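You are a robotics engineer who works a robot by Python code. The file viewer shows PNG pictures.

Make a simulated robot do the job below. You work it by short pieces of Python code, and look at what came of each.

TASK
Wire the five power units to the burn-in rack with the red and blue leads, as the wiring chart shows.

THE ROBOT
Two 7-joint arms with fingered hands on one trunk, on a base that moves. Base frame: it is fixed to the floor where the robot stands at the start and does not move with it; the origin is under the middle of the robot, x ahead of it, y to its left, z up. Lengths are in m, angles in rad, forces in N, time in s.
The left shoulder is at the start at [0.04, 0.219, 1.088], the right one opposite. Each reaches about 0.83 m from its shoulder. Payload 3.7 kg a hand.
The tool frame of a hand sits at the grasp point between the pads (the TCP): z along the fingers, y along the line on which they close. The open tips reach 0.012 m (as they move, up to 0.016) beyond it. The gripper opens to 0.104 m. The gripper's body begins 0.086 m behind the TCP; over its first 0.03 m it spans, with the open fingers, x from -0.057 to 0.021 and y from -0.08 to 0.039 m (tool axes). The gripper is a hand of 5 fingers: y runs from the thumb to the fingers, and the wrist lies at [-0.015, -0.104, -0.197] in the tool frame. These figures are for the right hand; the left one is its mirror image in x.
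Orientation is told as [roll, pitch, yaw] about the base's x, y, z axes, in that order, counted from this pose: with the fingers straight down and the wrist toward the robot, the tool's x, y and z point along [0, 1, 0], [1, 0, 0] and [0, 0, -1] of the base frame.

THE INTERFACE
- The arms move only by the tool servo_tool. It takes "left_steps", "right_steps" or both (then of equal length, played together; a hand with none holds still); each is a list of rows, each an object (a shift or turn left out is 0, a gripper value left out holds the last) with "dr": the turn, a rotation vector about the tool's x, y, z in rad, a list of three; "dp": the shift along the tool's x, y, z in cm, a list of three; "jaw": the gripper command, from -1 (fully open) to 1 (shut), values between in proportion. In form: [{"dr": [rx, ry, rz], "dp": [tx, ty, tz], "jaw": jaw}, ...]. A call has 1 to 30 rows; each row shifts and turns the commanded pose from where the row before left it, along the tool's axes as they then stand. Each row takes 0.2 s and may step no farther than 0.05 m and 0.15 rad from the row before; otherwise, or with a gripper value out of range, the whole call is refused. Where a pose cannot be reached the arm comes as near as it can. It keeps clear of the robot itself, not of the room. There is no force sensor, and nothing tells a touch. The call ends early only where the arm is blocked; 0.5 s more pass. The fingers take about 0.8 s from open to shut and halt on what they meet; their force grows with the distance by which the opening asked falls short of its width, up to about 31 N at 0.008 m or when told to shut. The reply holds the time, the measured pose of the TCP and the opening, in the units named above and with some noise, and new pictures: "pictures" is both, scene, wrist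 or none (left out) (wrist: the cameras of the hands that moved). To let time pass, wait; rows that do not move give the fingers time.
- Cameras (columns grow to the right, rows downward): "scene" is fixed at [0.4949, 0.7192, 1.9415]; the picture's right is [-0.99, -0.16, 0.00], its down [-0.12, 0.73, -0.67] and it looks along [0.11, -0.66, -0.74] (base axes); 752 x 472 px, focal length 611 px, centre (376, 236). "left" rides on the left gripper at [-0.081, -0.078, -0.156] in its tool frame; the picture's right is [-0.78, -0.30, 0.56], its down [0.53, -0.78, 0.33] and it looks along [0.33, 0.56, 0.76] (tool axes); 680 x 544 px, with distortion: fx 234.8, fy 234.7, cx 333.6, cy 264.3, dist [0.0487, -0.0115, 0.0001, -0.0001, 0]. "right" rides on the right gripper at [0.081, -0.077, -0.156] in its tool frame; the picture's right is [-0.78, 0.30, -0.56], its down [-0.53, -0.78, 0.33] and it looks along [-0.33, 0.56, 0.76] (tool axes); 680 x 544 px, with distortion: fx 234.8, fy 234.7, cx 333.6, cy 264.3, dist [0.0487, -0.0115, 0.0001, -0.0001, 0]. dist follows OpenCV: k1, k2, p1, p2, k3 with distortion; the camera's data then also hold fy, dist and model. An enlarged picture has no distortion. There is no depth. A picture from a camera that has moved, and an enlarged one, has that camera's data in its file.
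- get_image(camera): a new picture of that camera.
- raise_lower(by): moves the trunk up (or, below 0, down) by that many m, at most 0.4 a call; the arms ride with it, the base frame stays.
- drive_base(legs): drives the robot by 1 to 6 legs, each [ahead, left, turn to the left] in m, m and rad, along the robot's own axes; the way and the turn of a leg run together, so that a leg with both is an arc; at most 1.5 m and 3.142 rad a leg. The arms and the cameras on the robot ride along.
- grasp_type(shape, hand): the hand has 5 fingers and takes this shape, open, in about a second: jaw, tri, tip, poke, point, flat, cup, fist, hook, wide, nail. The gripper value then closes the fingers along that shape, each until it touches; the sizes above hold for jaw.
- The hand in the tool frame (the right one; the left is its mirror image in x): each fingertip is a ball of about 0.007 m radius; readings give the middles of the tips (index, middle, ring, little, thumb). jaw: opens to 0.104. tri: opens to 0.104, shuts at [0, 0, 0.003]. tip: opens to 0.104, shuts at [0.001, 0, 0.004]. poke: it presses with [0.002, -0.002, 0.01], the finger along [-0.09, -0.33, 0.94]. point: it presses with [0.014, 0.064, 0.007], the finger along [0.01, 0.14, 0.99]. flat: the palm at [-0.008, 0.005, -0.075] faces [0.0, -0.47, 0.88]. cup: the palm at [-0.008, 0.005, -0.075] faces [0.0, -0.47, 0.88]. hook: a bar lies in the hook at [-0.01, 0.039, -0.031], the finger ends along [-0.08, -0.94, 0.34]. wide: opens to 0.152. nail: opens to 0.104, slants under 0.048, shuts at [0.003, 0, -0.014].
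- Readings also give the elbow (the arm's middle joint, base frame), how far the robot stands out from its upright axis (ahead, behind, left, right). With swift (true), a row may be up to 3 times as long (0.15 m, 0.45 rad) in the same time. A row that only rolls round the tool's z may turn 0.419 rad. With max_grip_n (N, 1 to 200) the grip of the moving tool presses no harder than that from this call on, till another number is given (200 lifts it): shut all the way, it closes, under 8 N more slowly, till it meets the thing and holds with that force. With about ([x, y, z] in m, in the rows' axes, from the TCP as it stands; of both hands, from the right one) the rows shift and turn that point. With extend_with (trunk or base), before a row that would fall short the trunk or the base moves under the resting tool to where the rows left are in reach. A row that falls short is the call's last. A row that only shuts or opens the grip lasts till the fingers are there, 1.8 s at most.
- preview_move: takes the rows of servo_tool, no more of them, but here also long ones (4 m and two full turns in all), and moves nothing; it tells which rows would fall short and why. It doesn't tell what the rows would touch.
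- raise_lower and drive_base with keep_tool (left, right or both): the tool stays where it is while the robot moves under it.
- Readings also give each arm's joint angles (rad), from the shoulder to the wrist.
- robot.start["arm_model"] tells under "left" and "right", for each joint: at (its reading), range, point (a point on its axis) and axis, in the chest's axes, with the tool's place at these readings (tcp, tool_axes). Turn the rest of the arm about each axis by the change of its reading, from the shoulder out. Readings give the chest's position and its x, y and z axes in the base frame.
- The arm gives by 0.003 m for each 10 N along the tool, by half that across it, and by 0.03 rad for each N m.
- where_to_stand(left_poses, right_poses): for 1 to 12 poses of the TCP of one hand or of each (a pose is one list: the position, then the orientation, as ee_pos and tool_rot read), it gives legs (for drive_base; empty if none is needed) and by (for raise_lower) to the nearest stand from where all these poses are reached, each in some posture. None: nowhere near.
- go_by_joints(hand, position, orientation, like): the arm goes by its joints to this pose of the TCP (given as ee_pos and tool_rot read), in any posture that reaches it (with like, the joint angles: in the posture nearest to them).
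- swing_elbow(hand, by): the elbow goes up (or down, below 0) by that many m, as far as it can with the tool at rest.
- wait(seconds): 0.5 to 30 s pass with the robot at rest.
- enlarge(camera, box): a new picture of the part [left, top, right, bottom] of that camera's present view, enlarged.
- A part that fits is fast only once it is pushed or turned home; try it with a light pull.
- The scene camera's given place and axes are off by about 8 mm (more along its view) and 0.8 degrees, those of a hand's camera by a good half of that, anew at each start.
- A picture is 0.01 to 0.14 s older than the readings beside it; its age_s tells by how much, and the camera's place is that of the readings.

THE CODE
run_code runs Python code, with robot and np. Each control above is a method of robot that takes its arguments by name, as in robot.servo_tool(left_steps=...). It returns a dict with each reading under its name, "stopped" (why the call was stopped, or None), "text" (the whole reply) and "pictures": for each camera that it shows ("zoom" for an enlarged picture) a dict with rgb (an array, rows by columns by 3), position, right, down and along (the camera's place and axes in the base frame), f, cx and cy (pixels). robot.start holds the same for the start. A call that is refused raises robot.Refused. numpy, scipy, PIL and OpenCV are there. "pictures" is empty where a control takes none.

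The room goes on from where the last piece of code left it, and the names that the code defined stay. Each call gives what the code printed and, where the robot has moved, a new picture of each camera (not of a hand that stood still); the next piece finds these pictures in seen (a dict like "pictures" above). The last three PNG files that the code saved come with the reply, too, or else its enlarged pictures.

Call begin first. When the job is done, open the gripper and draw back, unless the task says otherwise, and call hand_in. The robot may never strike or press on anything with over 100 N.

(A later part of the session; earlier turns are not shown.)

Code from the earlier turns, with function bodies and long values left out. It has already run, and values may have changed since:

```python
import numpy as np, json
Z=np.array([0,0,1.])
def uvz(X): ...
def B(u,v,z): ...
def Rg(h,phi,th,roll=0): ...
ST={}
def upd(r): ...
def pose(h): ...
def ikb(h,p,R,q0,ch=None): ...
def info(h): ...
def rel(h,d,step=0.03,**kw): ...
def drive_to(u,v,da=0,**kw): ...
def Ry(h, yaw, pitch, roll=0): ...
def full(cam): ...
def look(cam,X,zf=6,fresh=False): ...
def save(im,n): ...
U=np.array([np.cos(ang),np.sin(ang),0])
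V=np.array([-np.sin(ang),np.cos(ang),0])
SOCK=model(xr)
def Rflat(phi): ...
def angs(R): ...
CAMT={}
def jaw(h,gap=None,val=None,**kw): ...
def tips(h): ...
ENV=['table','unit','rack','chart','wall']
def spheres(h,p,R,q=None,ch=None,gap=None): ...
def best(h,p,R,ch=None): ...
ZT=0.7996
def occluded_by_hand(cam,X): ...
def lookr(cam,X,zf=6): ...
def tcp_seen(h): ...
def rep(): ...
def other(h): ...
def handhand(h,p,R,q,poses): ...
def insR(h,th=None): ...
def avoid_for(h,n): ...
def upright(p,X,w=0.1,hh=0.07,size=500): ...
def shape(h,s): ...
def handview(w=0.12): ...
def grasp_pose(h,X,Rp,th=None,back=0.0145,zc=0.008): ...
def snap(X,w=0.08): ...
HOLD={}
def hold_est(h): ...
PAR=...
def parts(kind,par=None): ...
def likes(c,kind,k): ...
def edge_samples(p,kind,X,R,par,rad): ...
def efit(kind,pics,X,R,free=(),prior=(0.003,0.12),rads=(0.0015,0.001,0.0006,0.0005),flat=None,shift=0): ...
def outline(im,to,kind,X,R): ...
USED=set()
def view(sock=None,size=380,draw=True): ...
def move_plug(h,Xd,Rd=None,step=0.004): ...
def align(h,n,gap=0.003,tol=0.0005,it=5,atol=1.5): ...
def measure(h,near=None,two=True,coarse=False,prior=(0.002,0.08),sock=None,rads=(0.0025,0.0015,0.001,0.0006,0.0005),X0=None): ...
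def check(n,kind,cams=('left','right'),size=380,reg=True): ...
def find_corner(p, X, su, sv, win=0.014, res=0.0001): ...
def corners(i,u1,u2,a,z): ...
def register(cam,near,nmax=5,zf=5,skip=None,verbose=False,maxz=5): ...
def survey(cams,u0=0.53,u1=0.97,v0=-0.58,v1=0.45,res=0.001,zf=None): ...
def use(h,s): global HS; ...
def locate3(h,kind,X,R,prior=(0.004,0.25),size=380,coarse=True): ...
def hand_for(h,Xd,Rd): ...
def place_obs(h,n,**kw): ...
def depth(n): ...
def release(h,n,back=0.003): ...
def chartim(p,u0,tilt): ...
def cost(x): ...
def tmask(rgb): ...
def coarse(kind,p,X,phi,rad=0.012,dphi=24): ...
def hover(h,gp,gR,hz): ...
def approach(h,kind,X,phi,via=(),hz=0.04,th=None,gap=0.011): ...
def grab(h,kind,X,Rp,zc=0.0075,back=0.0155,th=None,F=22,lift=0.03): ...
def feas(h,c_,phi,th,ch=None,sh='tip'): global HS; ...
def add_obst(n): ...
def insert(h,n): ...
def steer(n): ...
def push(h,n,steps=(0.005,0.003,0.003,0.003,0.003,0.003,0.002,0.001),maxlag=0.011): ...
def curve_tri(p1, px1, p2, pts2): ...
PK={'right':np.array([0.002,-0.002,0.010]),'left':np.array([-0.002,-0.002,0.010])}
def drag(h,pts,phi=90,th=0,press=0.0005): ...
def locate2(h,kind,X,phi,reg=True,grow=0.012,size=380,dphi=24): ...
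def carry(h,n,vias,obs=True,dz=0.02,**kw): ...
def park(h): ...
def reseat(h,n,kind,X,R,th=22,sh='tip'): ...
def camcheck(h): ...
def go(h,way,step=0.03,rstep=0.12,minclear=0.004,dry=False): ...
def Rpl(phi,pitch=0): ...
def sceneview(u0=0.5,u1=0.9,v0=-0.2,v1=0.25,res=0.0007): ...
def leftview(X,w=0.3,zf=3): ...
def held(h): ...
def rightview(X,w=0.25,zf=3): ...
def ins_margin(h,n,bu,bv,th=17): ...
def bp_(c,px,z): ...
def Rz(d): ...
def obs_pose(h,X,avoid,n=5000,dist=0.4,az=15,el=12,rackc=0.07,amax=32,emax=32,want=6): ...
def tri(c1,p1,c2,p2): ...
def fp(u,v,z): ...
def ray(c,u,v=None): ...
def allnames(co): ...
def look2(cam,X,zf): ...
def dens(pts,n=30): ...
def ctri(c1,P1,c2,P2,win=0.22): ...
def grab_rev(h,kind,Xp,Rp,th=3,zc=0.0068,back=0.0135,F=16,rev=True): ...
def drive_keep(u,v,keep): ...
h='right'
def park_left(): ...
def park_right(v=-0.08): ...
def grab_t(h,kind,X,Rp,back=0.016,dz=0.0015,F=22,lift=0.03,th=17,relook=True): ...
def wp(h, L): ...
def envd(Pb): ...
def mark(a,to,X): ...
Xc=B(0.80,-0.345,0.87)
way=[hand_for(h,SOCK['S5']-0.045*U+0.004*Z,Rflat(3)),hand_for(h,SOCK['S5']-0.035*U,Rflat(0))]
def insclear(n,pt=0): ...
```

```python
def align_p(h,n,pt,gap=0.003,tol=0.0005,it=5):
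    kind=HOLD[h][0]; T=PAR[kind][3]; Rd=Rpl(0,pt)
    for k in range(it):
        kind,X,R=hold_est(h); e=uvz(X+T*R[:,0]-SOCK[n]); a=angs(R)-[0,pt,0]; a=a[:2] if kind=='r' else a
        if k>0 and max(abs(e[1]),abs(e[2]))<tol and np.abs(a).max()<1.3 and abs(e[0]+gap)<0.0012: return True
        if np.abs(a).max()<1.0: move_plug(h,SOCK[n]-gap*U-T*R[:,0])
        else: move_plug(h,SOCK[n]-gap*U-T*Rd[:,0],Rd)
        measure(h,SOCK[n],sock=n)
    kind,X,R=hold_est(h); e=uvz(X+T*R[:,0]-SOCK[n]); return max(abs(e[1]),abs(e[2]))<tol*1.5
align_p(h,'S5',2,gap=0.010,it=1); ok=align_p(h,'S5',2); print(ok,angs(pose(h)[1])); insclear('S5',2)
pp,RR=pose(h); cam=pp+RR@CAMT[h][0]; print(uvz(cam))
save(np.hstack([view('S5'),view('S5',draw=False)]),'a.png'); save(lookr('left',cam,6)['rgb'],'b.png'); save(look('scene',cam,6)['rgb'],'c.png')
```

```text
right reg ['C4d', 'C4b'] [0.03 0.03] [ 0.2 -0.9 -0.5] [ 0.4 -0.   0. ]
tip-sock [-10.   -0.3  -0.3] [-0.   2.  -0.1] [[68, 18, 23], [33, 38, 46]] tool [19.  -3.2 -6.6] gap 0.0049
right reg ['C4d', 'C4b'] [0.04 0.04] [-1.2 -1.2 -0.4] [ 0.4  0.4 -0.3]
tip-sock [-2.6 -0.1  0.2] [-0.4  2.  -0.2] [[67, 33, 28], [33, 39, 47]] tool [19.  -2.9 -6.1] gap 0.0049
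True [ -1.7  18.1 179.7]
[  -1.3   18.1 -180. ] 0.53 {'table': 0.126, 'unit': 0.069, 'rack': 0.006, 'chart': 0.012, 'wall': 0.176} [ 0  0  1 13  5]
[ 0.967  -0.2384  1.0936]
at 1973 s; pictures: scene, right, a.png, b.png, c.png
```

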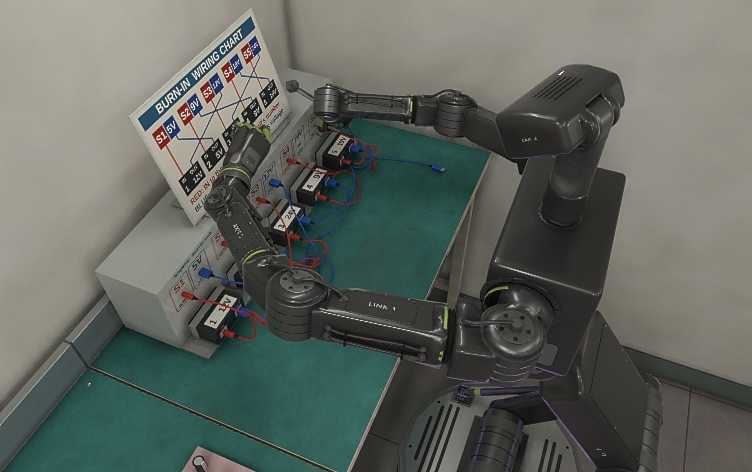

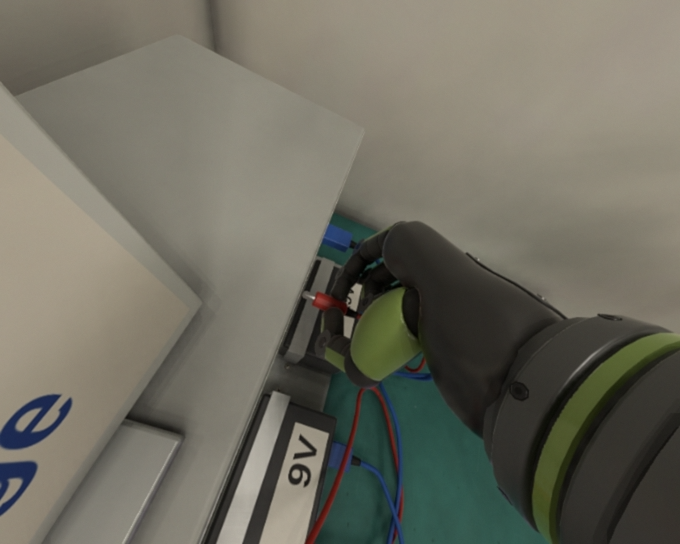

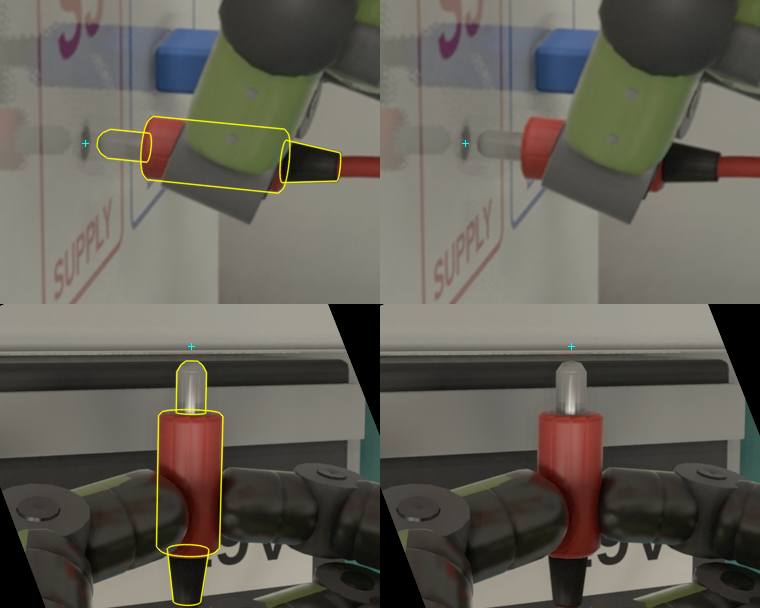

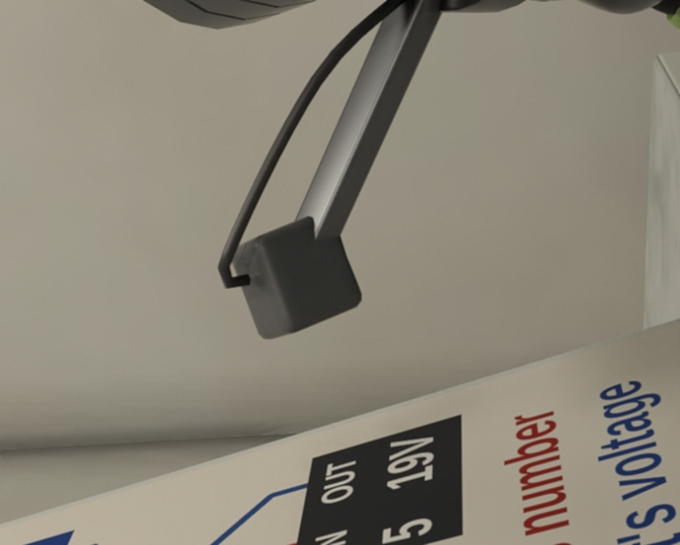

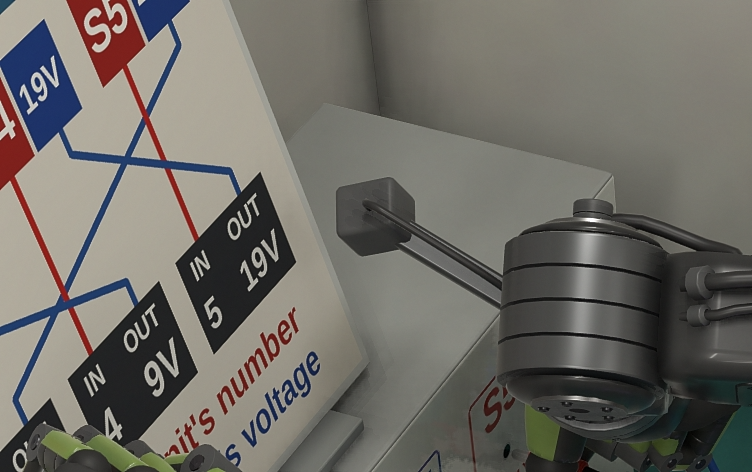

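```python
ims=[view('S5')]
ok=push(h,'S5'); ims+=[view('S5'),view('S5',draw=False)]; save(np.hstack(ims),'a.png'); print('inserted',ok)
if ok: save(release(h,'S5'),'b.png'); add_obst('S5')
```

```text
right reg ['C4d', 'C4b'] [0.04 0.03] [-0.2 -2.2 -0.3] [0.8 0.3 0. ]
tip-sock [ 1.2 -0.2 -0.2] [-1.   1.1 -0.1] [[61, 12, 40], [31, 30, 45]] tool [18.6 -2.9 -6.3] gap 0.005
right reg ['C4d', 'C4b'] [0.06 0.06] [-0.3 -0.9 -0.9] [0.3 0.1 0. ]
tip-sock [ 2.4 -0.7 -0.3] [-0.2  0.2 -0.1] [[61, 0, 32], [28, 22, 44]] tool [17.  -2.3 -5.7] gap 0.0048
right reg ['C4d', 'C4b'] [0.01 0.01] [-0.4 -1.8  0.2] [ 0.6  0.3 -0.2]
tip-sock [ 3.6 -0.1 -0.2] [ 0.6  0.8 -0.2] [[50, 0, 39], [29, 15, 43]] tool [17.2 -3.1 -7.3] gap 0.0048
right reg ['C4d', 'C4b'] [0.06 0.05] [-0.8 -1.  -0.6] [ 0.3  0.3 -0.1]
tip-sock [ 4.8 -0.6 -0.3] [ 1.   0.5 -0.2] [[41, 0, 33], [31, 17, 44]] tool [15.9 -2.4 -6.4] gap 0.0048
right reg ['C4d', 'C4b'] [0.02 0.03] [-0.3 -1.8  0.6] [ 0.6  0.3 -0.3]
tip-sock [ 5.5 -0.1 -0.1] [ 0.7 -0.2 -0.2] [[28, 0, 35], [30, 19, 45]] tool [15.9 -3.  -7.8] gap 0.0048
right reg ['C4d', 'C4b'] [0.   0.01] [-0.3 -1.6  0.1] [ 0.6  0.2 -0.2]
tip-sock [ 9.5  0.6 -0.1] [ 0.2 -0.4 -0.1] [[11, 0, 40], [26, 2, 45]] tool [15.8 -3.2 -7.7] gap 0.0048
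right reg ['C4d', 'C4b'] [0.   0.01] [-0.3 -1.6  0.1] [ 0.6  0.2 -0.2]
tip-sock [ 9.6 -0.3 -0.3] [-0.7 -0.6 -0.1] [[13, 0, 39], [29, 2, 44]] tool [15.7 -2.6 -7.6] gap 0.0048
home; lag 7.9
inserted True
check S5 front-face [0.2 0.4 0.3] [-0.   0.3  0. ] [[73, 2, 45], [118, 9, 21]]
at 1982 s; pictures: scene, right, a.png, b.png
```

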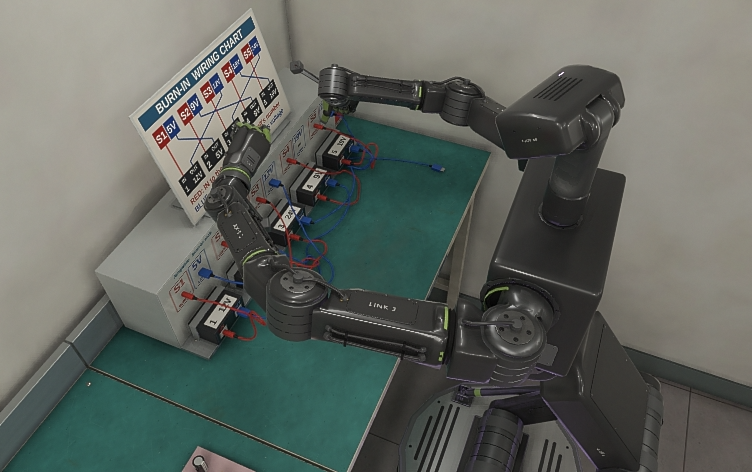

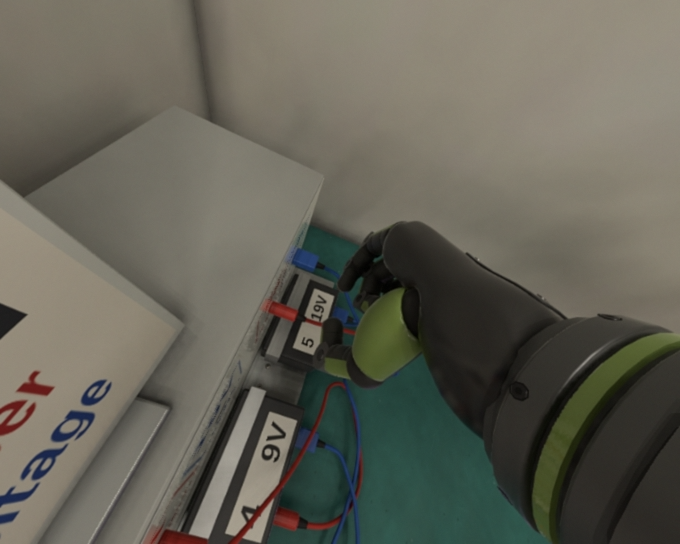

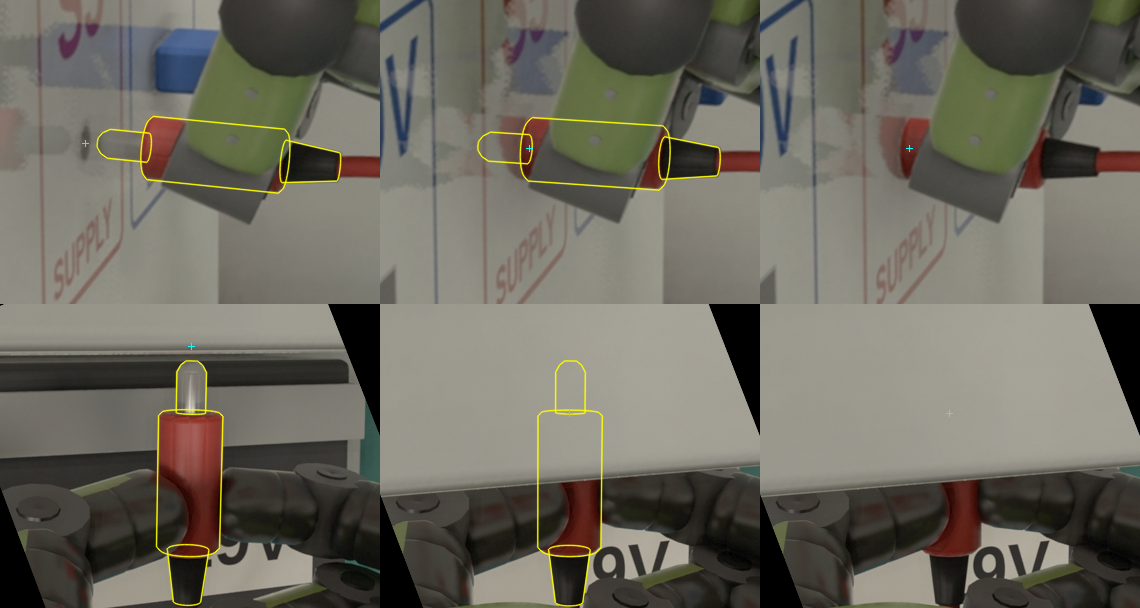

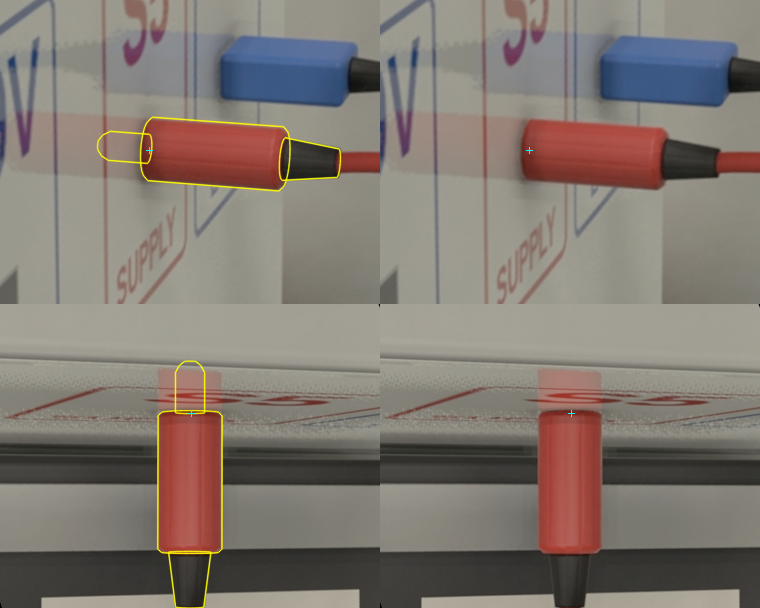

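```python
p,R=pose('left'); way=[(p-0.10*U+0.02*Z+0.04*V,R),(B(0.70,0.12,1.08),Ry('left',-55,20))]
go('left',way,minclear=0.03)
p,R=pose('right')
go(h,[(p-0.04*U+0.04*Z,Rg(h,14,17))],minclear=0.02)
drive_to(0.20,0.135)
way=[(B(0.72,-0.33,0.99),Rg(h,35,17)),(B(0.69,-0.36,0.93),Rg(h,50,17))]
go(h,way,dry=True); go(h,way,minclear=0.03)
go('left',[(B(0.62,0.08,0.98),Ry('left',-62,30))],minclear=0.03)
Xc=B(0.81,-0.335,0.845)
full('right'); save(look('right',Xc,3.5)['rgb'],'a.png')
full('left'); save(look('left',Xc,6)['rgb'],'b.png')
save(look('scene',Xc,6)['rgb'],'c.png')
```

```text
left uvz [0.699  0.1201 1.079 ] q [ 1.94  0.89 -1.76  2.22  1.31 -0.6   0.61] m 0.30 elb [0.51 0.54 1.24] gap 0.0234
right uvz [ 0.8773 -0.3182  1.0144] q [ 1.31  0.88 -1.07  1.5   0.66 -1.74  1.82] m 0.26 elb [ 0.53 -0.36  1.12] gap 0.0233
base (array([0.1966, 0.1365]), np.float64(0.0063857929292995275))
(0.089, 14, 'wall') 0.32 0.0002 [ 0.95  1.52 -1.1   1.74  1.05 -0.86  1.23] every row is in reach
right uvz [ 0.6911 -0.3618  0.9288] q [ 0.92  1.52 -1.07  1.75  1.04 -0.86  1.24] m 0.76 elb [ 0.28 -0.4   1.16] gap 0.0233
left uvz [0.6192 0.082  0.9818] q [ 1.42  0.69 -1.64  2.14  0.57 -0.48  0.9 ] m 0.37 elb [0.49 0.55 1.13] gap 0.0234
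at 1993 s; pictures: scene, right, left, a.png, b.png, c.png
```

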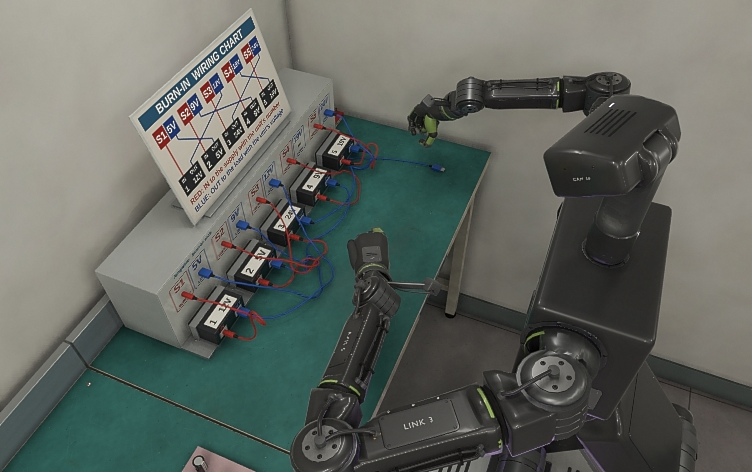

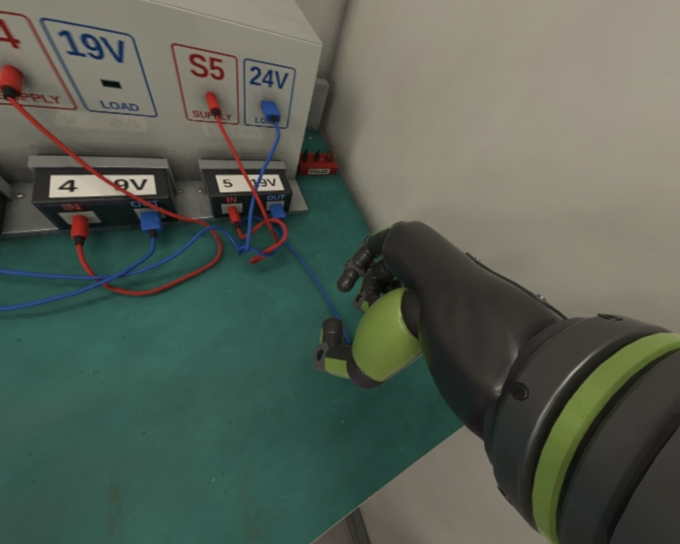

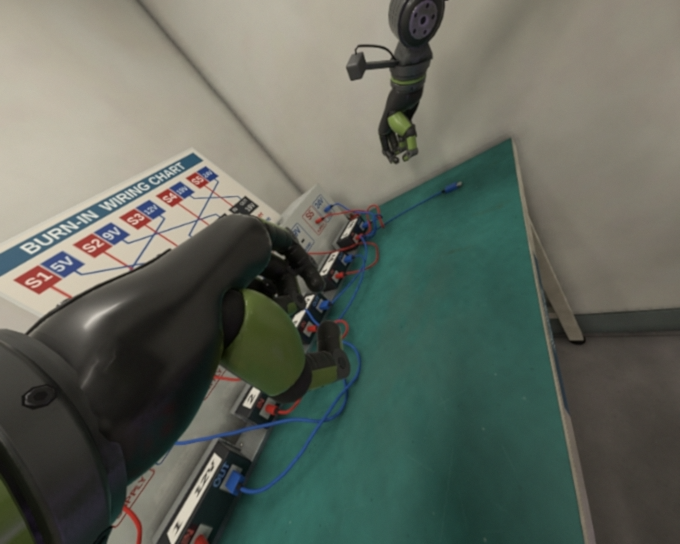

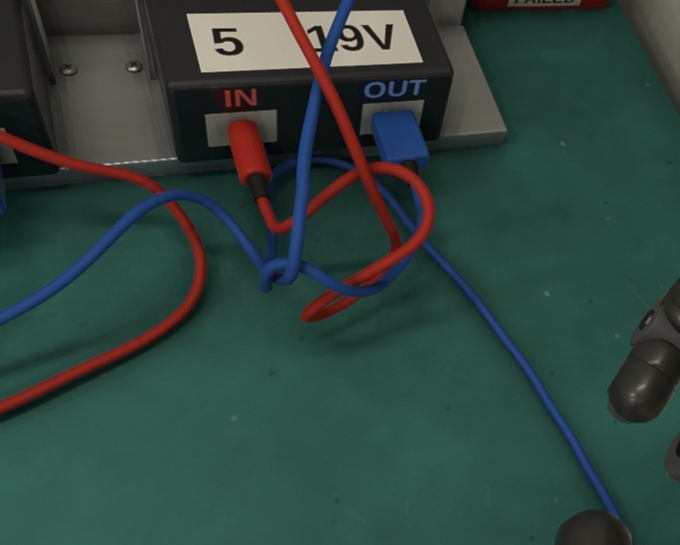

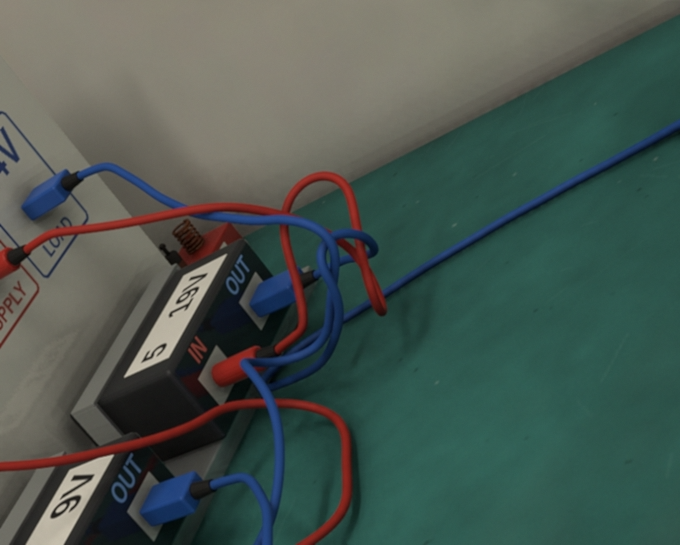

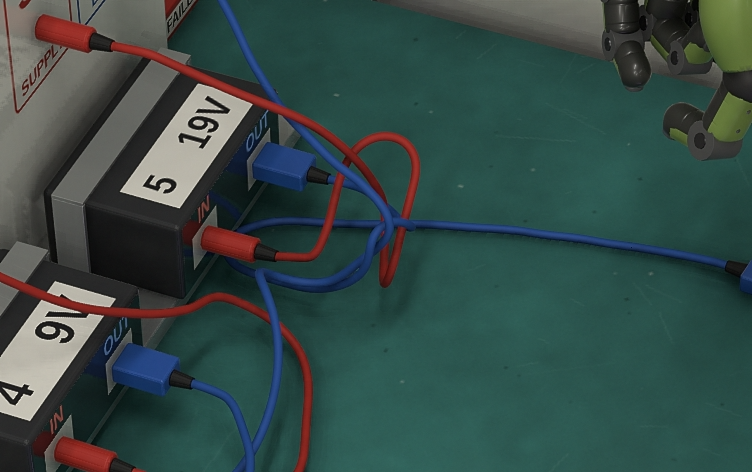

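```python
Xc=B(0.795,-0.345,0.85)
full('right'); save(look('right',Xc,7)['rgb'],'a.png')
go(h,[(B(0.68,-0.37,0.90),Rg(h,95,17))],minclear=0.03)
full('right'); save(look('right',Xc,6)['rgb'],'b.png')
```

```text
right uvz [ 0.6783 -0.3697  0.9022] q [ 0.86  1.43 -1.02  1.32  2.02 -0.85 -0.34] m 0.84 elb [ 0.3  -0.39  1.14] gap 0.0233
at 1994 s; pictures: scene, right, a.png, b.png
```

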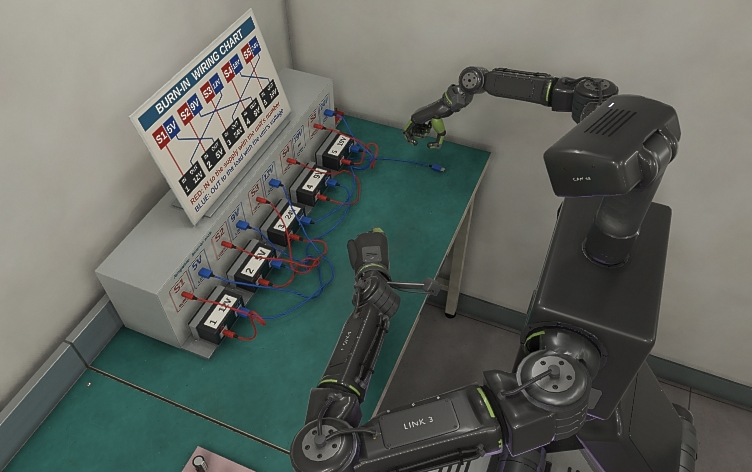

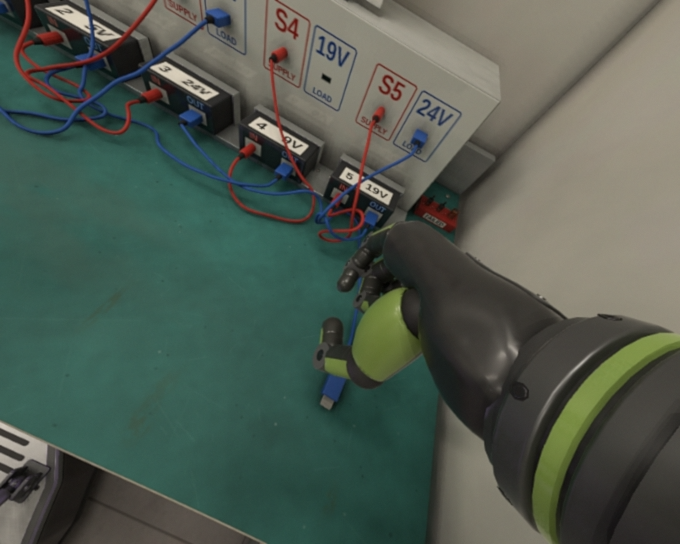

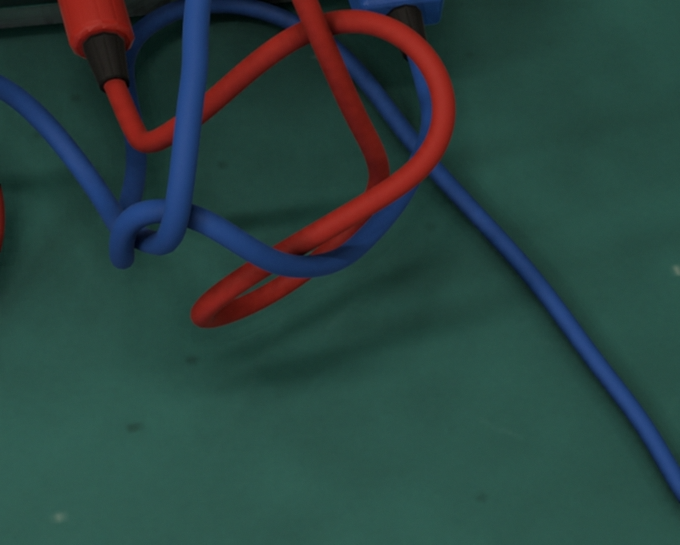

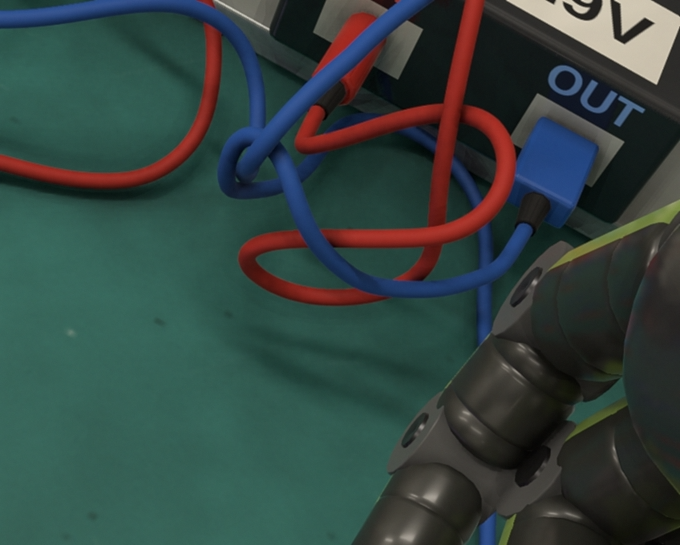

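```python
m=survey(['left'],0.55,0.80,-0.50,-0.25,0.0005,zf=4); save(m,'b.png')
go(h,[(B(0.66,-0.38,0.92),Rg(h,90,0))],minclear=0.03)
shape(h,'poke')
R=Rg(h,90,0); pts=[(0.675,-0.442),(0.672,-0.40),(0.668,-0.34),(0.668,-0.27)]; P=[B(u,v,ZT)-R@PK[h] for u,v in pts]
go(h,[(P[0]+0.06*Z,R)]+[(p+0.004*Z,R) for p in P],dry=True)
q,e=ikb(h,P[0],R,np.array(ST['right_joint angles'])); Ps,r=spheres(h,P[0],R,q,gap=0.0); dd=envd(Ps)-r[:,None]; print(np.round(dd.min(0),3),dd.argmin(0))
```

```text
right uvz [ 0.661  -0.38    0.9187] q [ 0.89  1.56 -1.04  1.64  1.47 -0.78  0.12] m 0.88 elb [ 0.27 -0.4   1.17] gap 0.0233
(0.024, 4, 'table') 0.73 0.0002 [ 0.76  1.35 -1.15  1.78  0.9  -0.68  0.69] every row is in reach
[0.018 0.159 0.232 0.345 0.035] [ 0  5  5  5 12]
at 1997 s; pictures: scene, right, b.png
```

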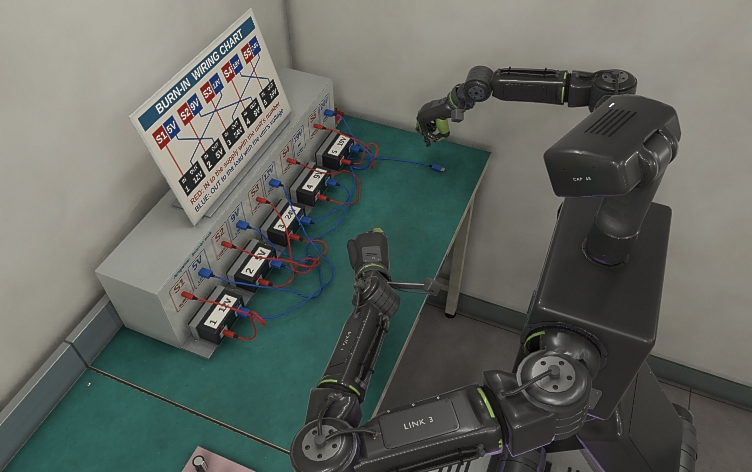

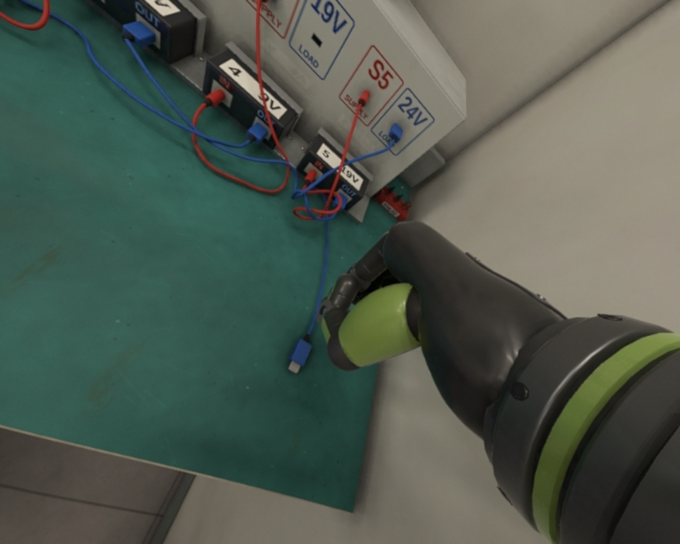

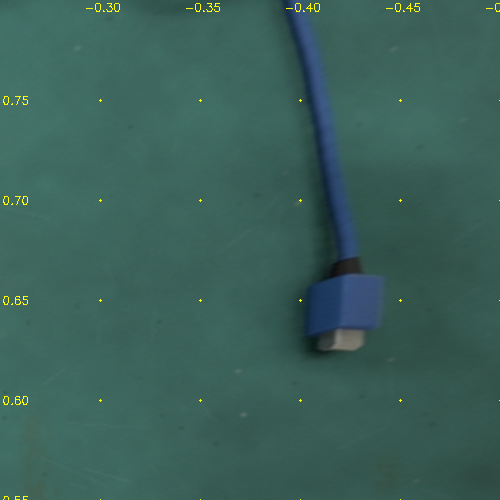

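```python
drag(h,[(0.656,-0.446),(0.655,-0.40),(0.657,-0.35),(0.664,-0.30)],phi=90)
go(h,[(B(0.66,-0.33,0.93),Rg(h,75,17))],minclear=0.03)
m=survey(['right'],0.55,0.90,-0.50,-0.10,0.0005,zf=1.3); save(m,'a.png')
save(look('scene',B(0.75,-0.31,0.82),5)['rgb'],'b.png')
```

```text
right uvz [ 0.659  -0.4473  0.8238] q [ 0.73  1.44 -1.11  1.29  1.77 -0.56 -0.31] m 1.09 elb [ 0.29 -0.4   1.13] gap 0.0002
[ 0.0022 -0.0007  0.0027]
[ 0.0009 -0.0016  0.0009]
right uvz [ 0.6598 -0.3297  0.9296] q [ 0.86  1.61 -1.07  1.76  1.5  -0.66  0.56] m 0.75 elb [ 0.25 -0.4   1.18] gap 0.0002
at 2007 s; pictures: scene, right, a.png, b.png
```

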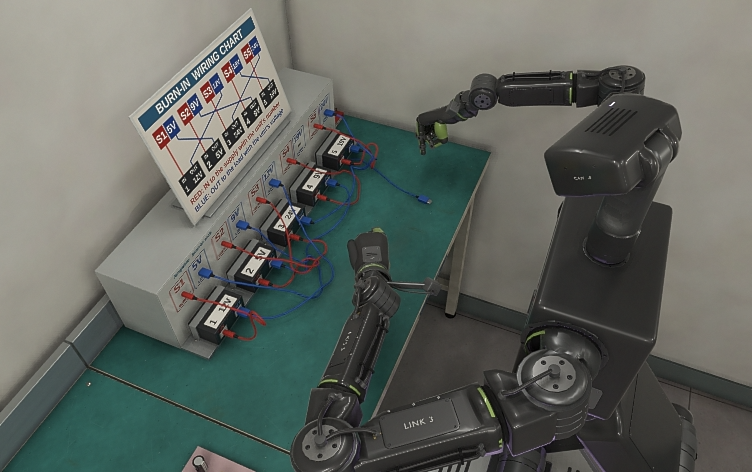

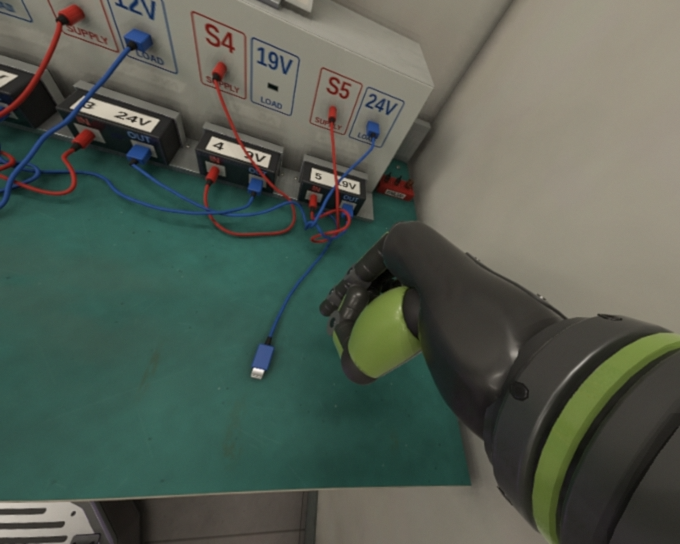

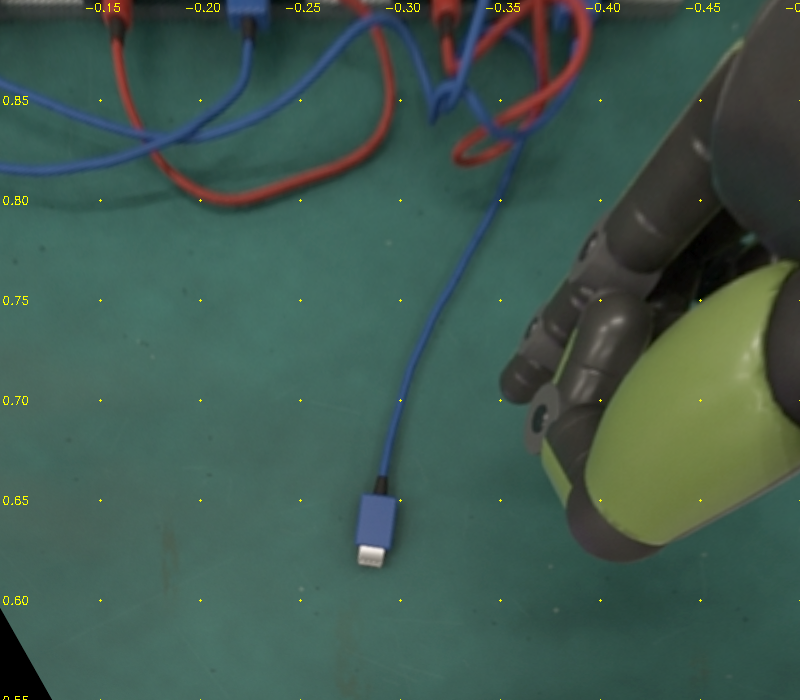

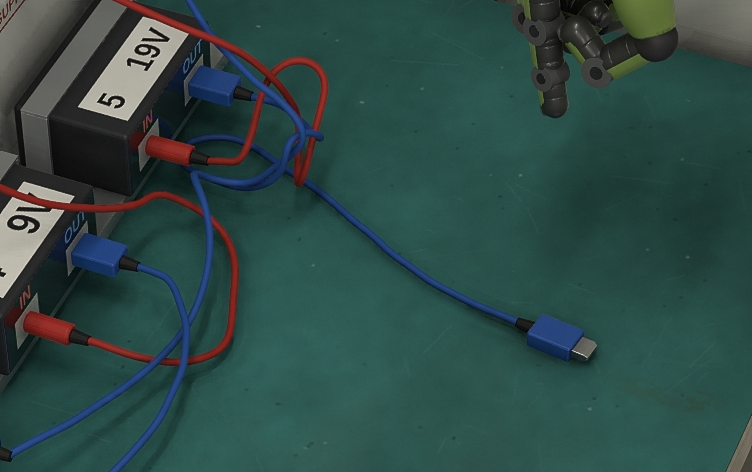

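```python
rel(h,[-0.02,0.02,0.03],step=0.02); use(h,'nail'); jaw(h,0.029)
go('left',[(B(0.58,0.10,1.0),Ry('left',-62,30))])
drive_to(0.255,0.12)
print(feas(h,(0.642,-0.288),172,21,sh='nail'))
X=B(0.627,-0.286,ZT+0.005); gp,gR=grasp_pose(h,X,Rflat(172),21); hv=hover(h,gp,gR,0.035)
way=[(hv+0.08*Z,Rg(h,130,17)),(hv+0.04*Z,gR),(hv,gR)]
go(h,way,dry=True); go(h,way,minclear=0.025)
Xp,Rp,a=locate2(h,'b',X,172); save(a,'b.png')
a=grab(h,'b',Xp,Rp,zc=0.0068,back=0.016,th=21,F=22); save(a,'a.png'); insclear('L4')
```

```text
left uvz [0.5813 0.1007 0.9997] q [ 1.43  0.78 -1.61  2.31  0.57 -0.57  0.93] m 0.20 elb [0.47 0.57 1.13] gap 0.0234
base (array([0.2591, 0.1197]), np.float64(0.009385792929299502))
(0.56, 0.092, 'wall', array([ 1.1,  1.1, -1.6,  1.1,  2.3, -1.4, -1.5]))
(0.038, 4, 'table') 0.37 0.0002 [ 0.96  1.18 -1.22  1.13  2.13 -1.58 -1.46] every row is in reach
right uvz [ 0.6332 -0.3045  0.828 ] q [ 0.94  1.17 -1.18  1.13  2.11 -1.59 -1.46] m 0.42 elb [ 0.42 -0.38  1.09] gap 0.0288
located [ 0.6267 -0.2865  0.8046] 171.5 [[129, 28, 35]] 0.89 dz -0.8 [171.5  -0.2   1.4]
located [ 0.6264 -0.2865  0.8046] 171.7 [[104, 35, 28]] 0.88 dz 0.0 [171.7  -0.   -0. ]
grab z 0.794 want 0.7915 gap 0.0176 0.0116
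plug [ 0.625  -0.2865  0.8326] [170.8   1.1   9.2] [[76, 36, 45]] tool [18.4 -1.  -5.2] gap 0.0116
[  4.1  19.3 170.1] 0.44 {'table': 0.125, 'unit': 0.068, 'rack': 0.005, 'chart': 0.015, 'wall': 0.267} [ 2  2  4 13  5]
at 2024 s; pictures: scene, right, left, b.png, a.png
```

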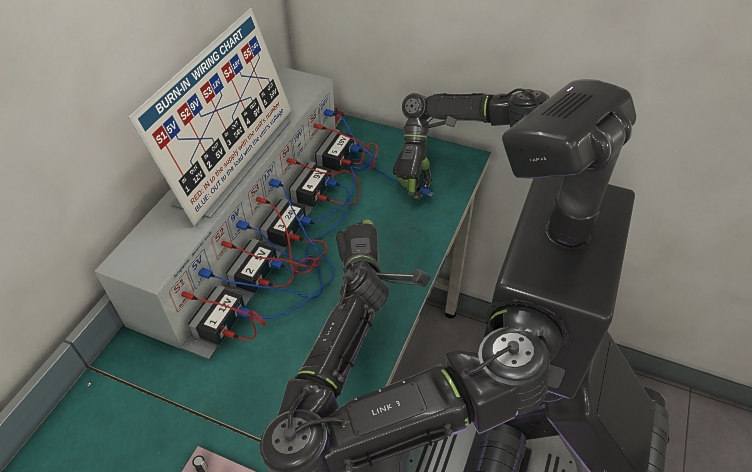

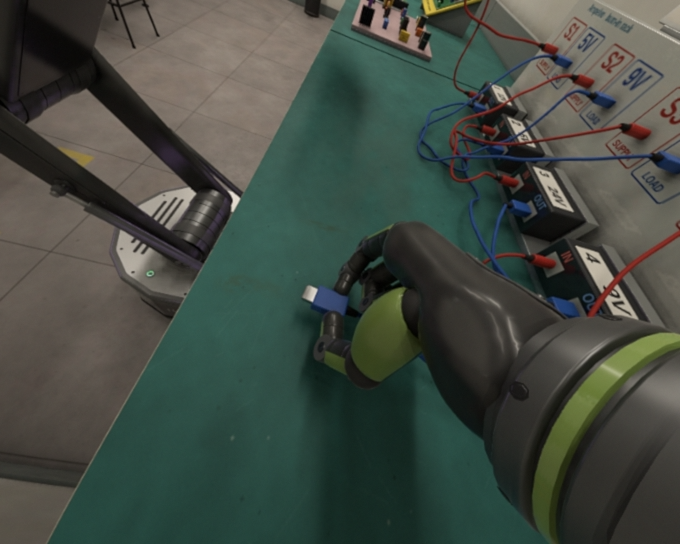

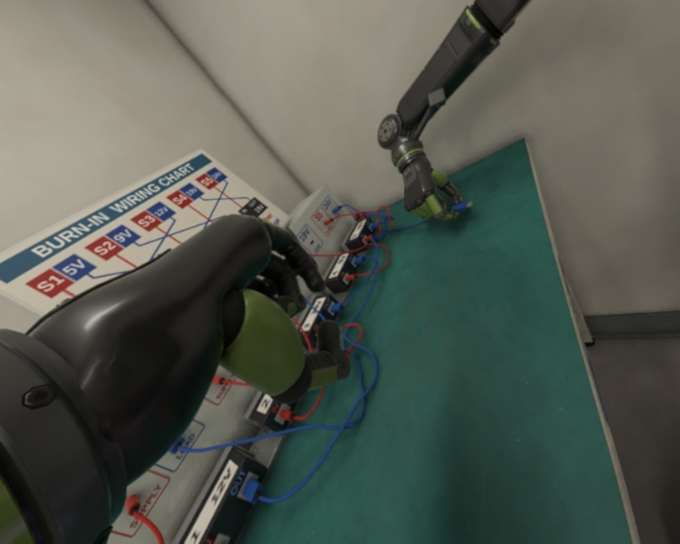

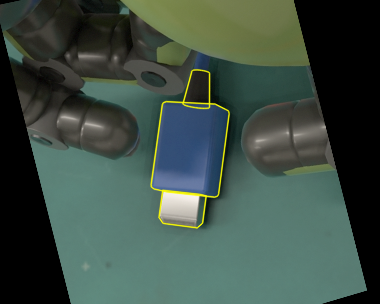

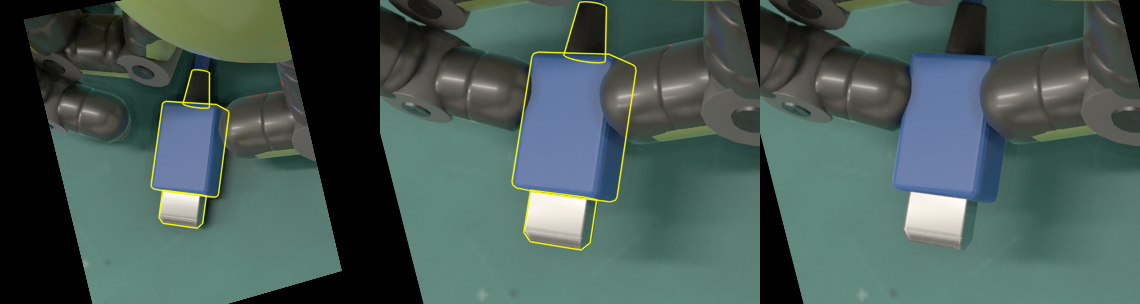

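```python
go('left',[(B(0.62,0.16,1.02),Ry('left',-62,30))])
way=wp(h,[(0.655,-0.24,0.835,160)]); go(h,way,step=0.008,minclear=0.02)
drive_keep(0.235,0.17,'right')
way=wp(h,[(0.645,-0.18,0.835,146),(0.645,-0.135,0.84,135)]); go(h,way,dry=True); go(h,way,step=0.008,minclear=0.02)
save(look('scene',B(0.77,-0.28,0.83),5)['rgb'],'a.png')
full('left'); save(look('left',B(0.79,-0.30,0.84),6)['rgb'],'b.png')
```

```text
left uvz [0.6206 0.1596 1.0207] q [ 1.6   1.09 -1.72  2.44  0.82 -0.39  0.72] m 0.08 elb [0.46 0.62 1.17] gap 0.0234
right uvz [ 0.6335 -0.2283  0.8251] q [ 0.81  1.26 -1.17  1.39  2.33 -1.27 -1.34] m 0.53 elb [ 0.39 -0.39  1.09] gap 0.0116
base (array([0.2365, 0.1701]), np.float64(0.01638579292929951)) None
(0.031, 2, 'table') 0.49 0.0002 [ 0.73  1.37 -1.18  1.74  2.28 -0.7  -0.92] every row is in reach
right uvz [ 0.6305 -0.1145  0.8291] q [ 0.7   1.36 -1.14  1.75  2.27 -0.7  -0.91] m 0.59 elb [ 0.34 -0.35  1.11] gap 0.0115
at 2033 s; pictures: scene, right, left, a.png, b.png
```

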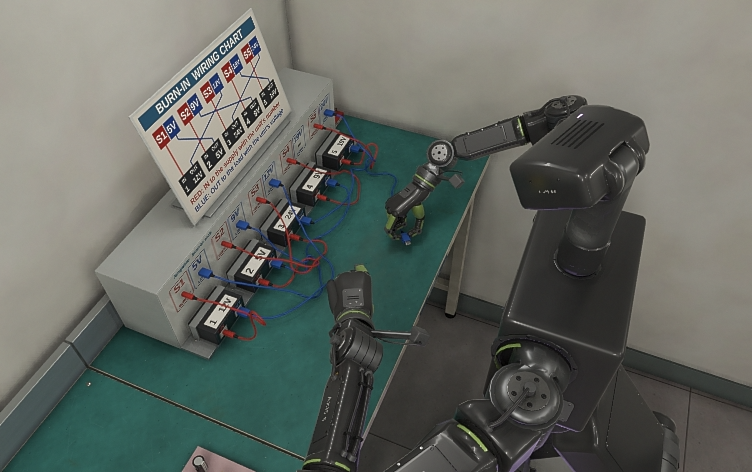

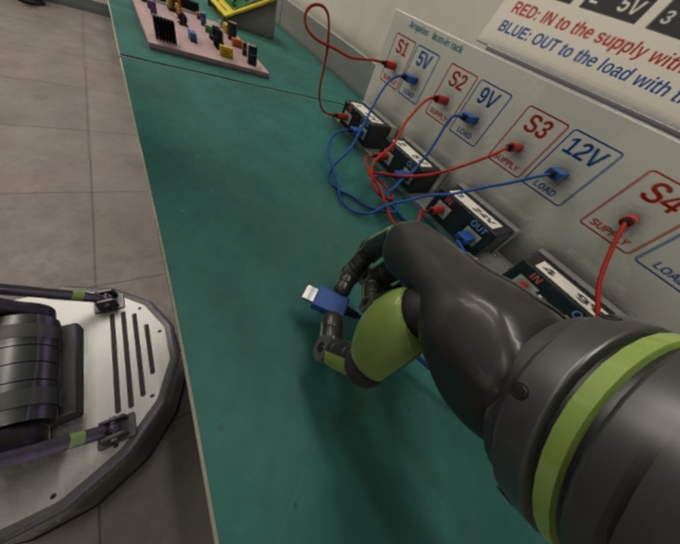

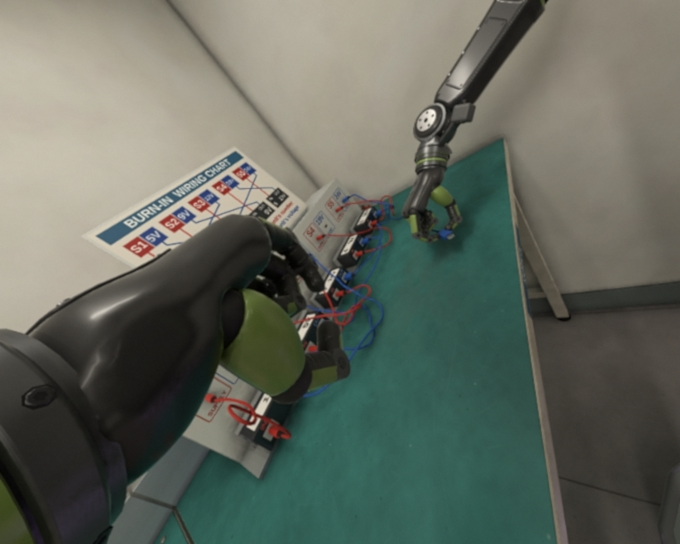

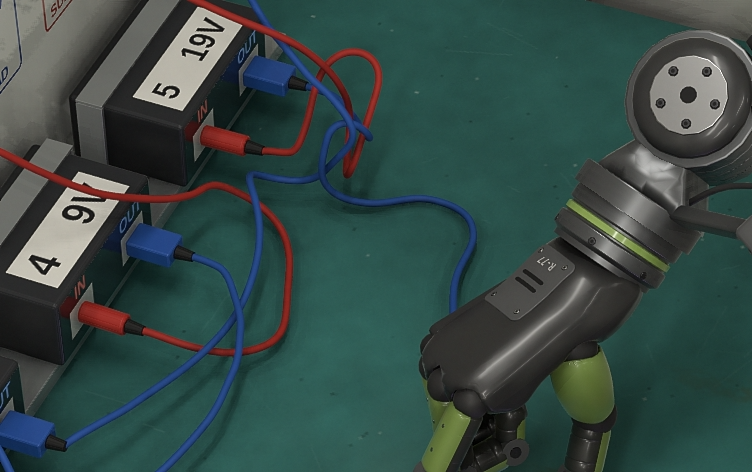

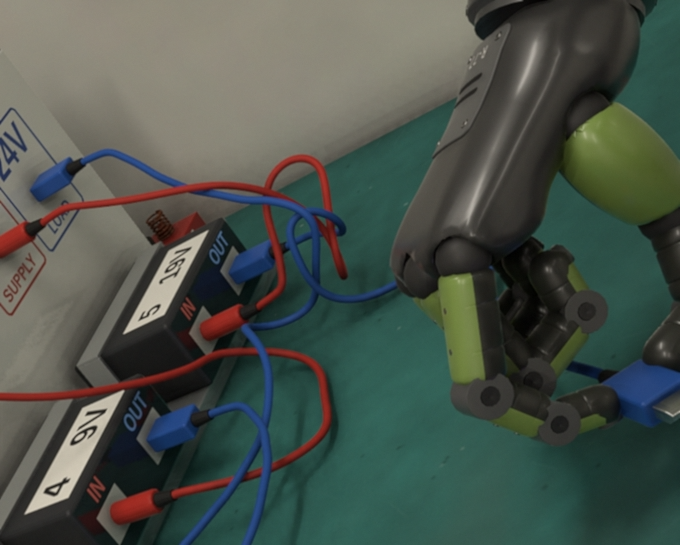

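```python
way=wp(h,[(0.68,-0.17,0.91,112),(0.75,-0.205,0.98,70),(0.82,-0.235,0.99,30)]); go(h,way,dry=True); go(h,way,step=0.01,minclear=0.02)
drive_keep(0.275,0.13,'right'); info(h)
go('left',[(B(0.68,0.10,1.02),Ry('left',-62,30))],minclear=0.03)
Xc=B(0.87,-0.24,0.91)
register('left',Xc,nmax=3,skip=USED); pL=lookr('left',Xc,5); register('right',Xc,nmax=3,skip=USED); pR=lookr('right',B(0.89,-0.21,0.91),2.5)
save(pL['rgb'],'a.png'); save(pR['rgb'],'b.png'); save(look('scene',B(0.83,-0.28,0.88),5)['rgb'],'c.png')
```

```text
(0.049, 2, 'table') 0.55 0.0002 [ 1.14  0.98 -1.04  1.66  0.52 -1.46  1.69] every row is in reach
right uvz [ 0.8409 -0.2257  0.9774] q [ 1.15  0.99 -1.06  1.67  0.52 -1.47  1.7 ] m 0.54 elb [ 0.45 -0.3   1.1 ] gap 0.0115
base (array([0.2714, 0.1308]), np.float64(0.010385792929299503)) None
right uvz [ 0.8403 -0.2228  0.9788] q [ 1.12  1.01 -1.07  1.87  0.51 -1.6   1.82] m 0.40 elb [ 0.48 -0.34  1.1 ] gap 0.0115
left uvz [0.6814 0.1    1.0197] q [ 1.52  0.78 -1.62  2.23  0.74 -0.5   0.83] m 0.28 elb [0.55 0.56 1.16] gap 0.0234
at 2043 s; pictures: scene, right, left, a.png, b.png, c.png
```

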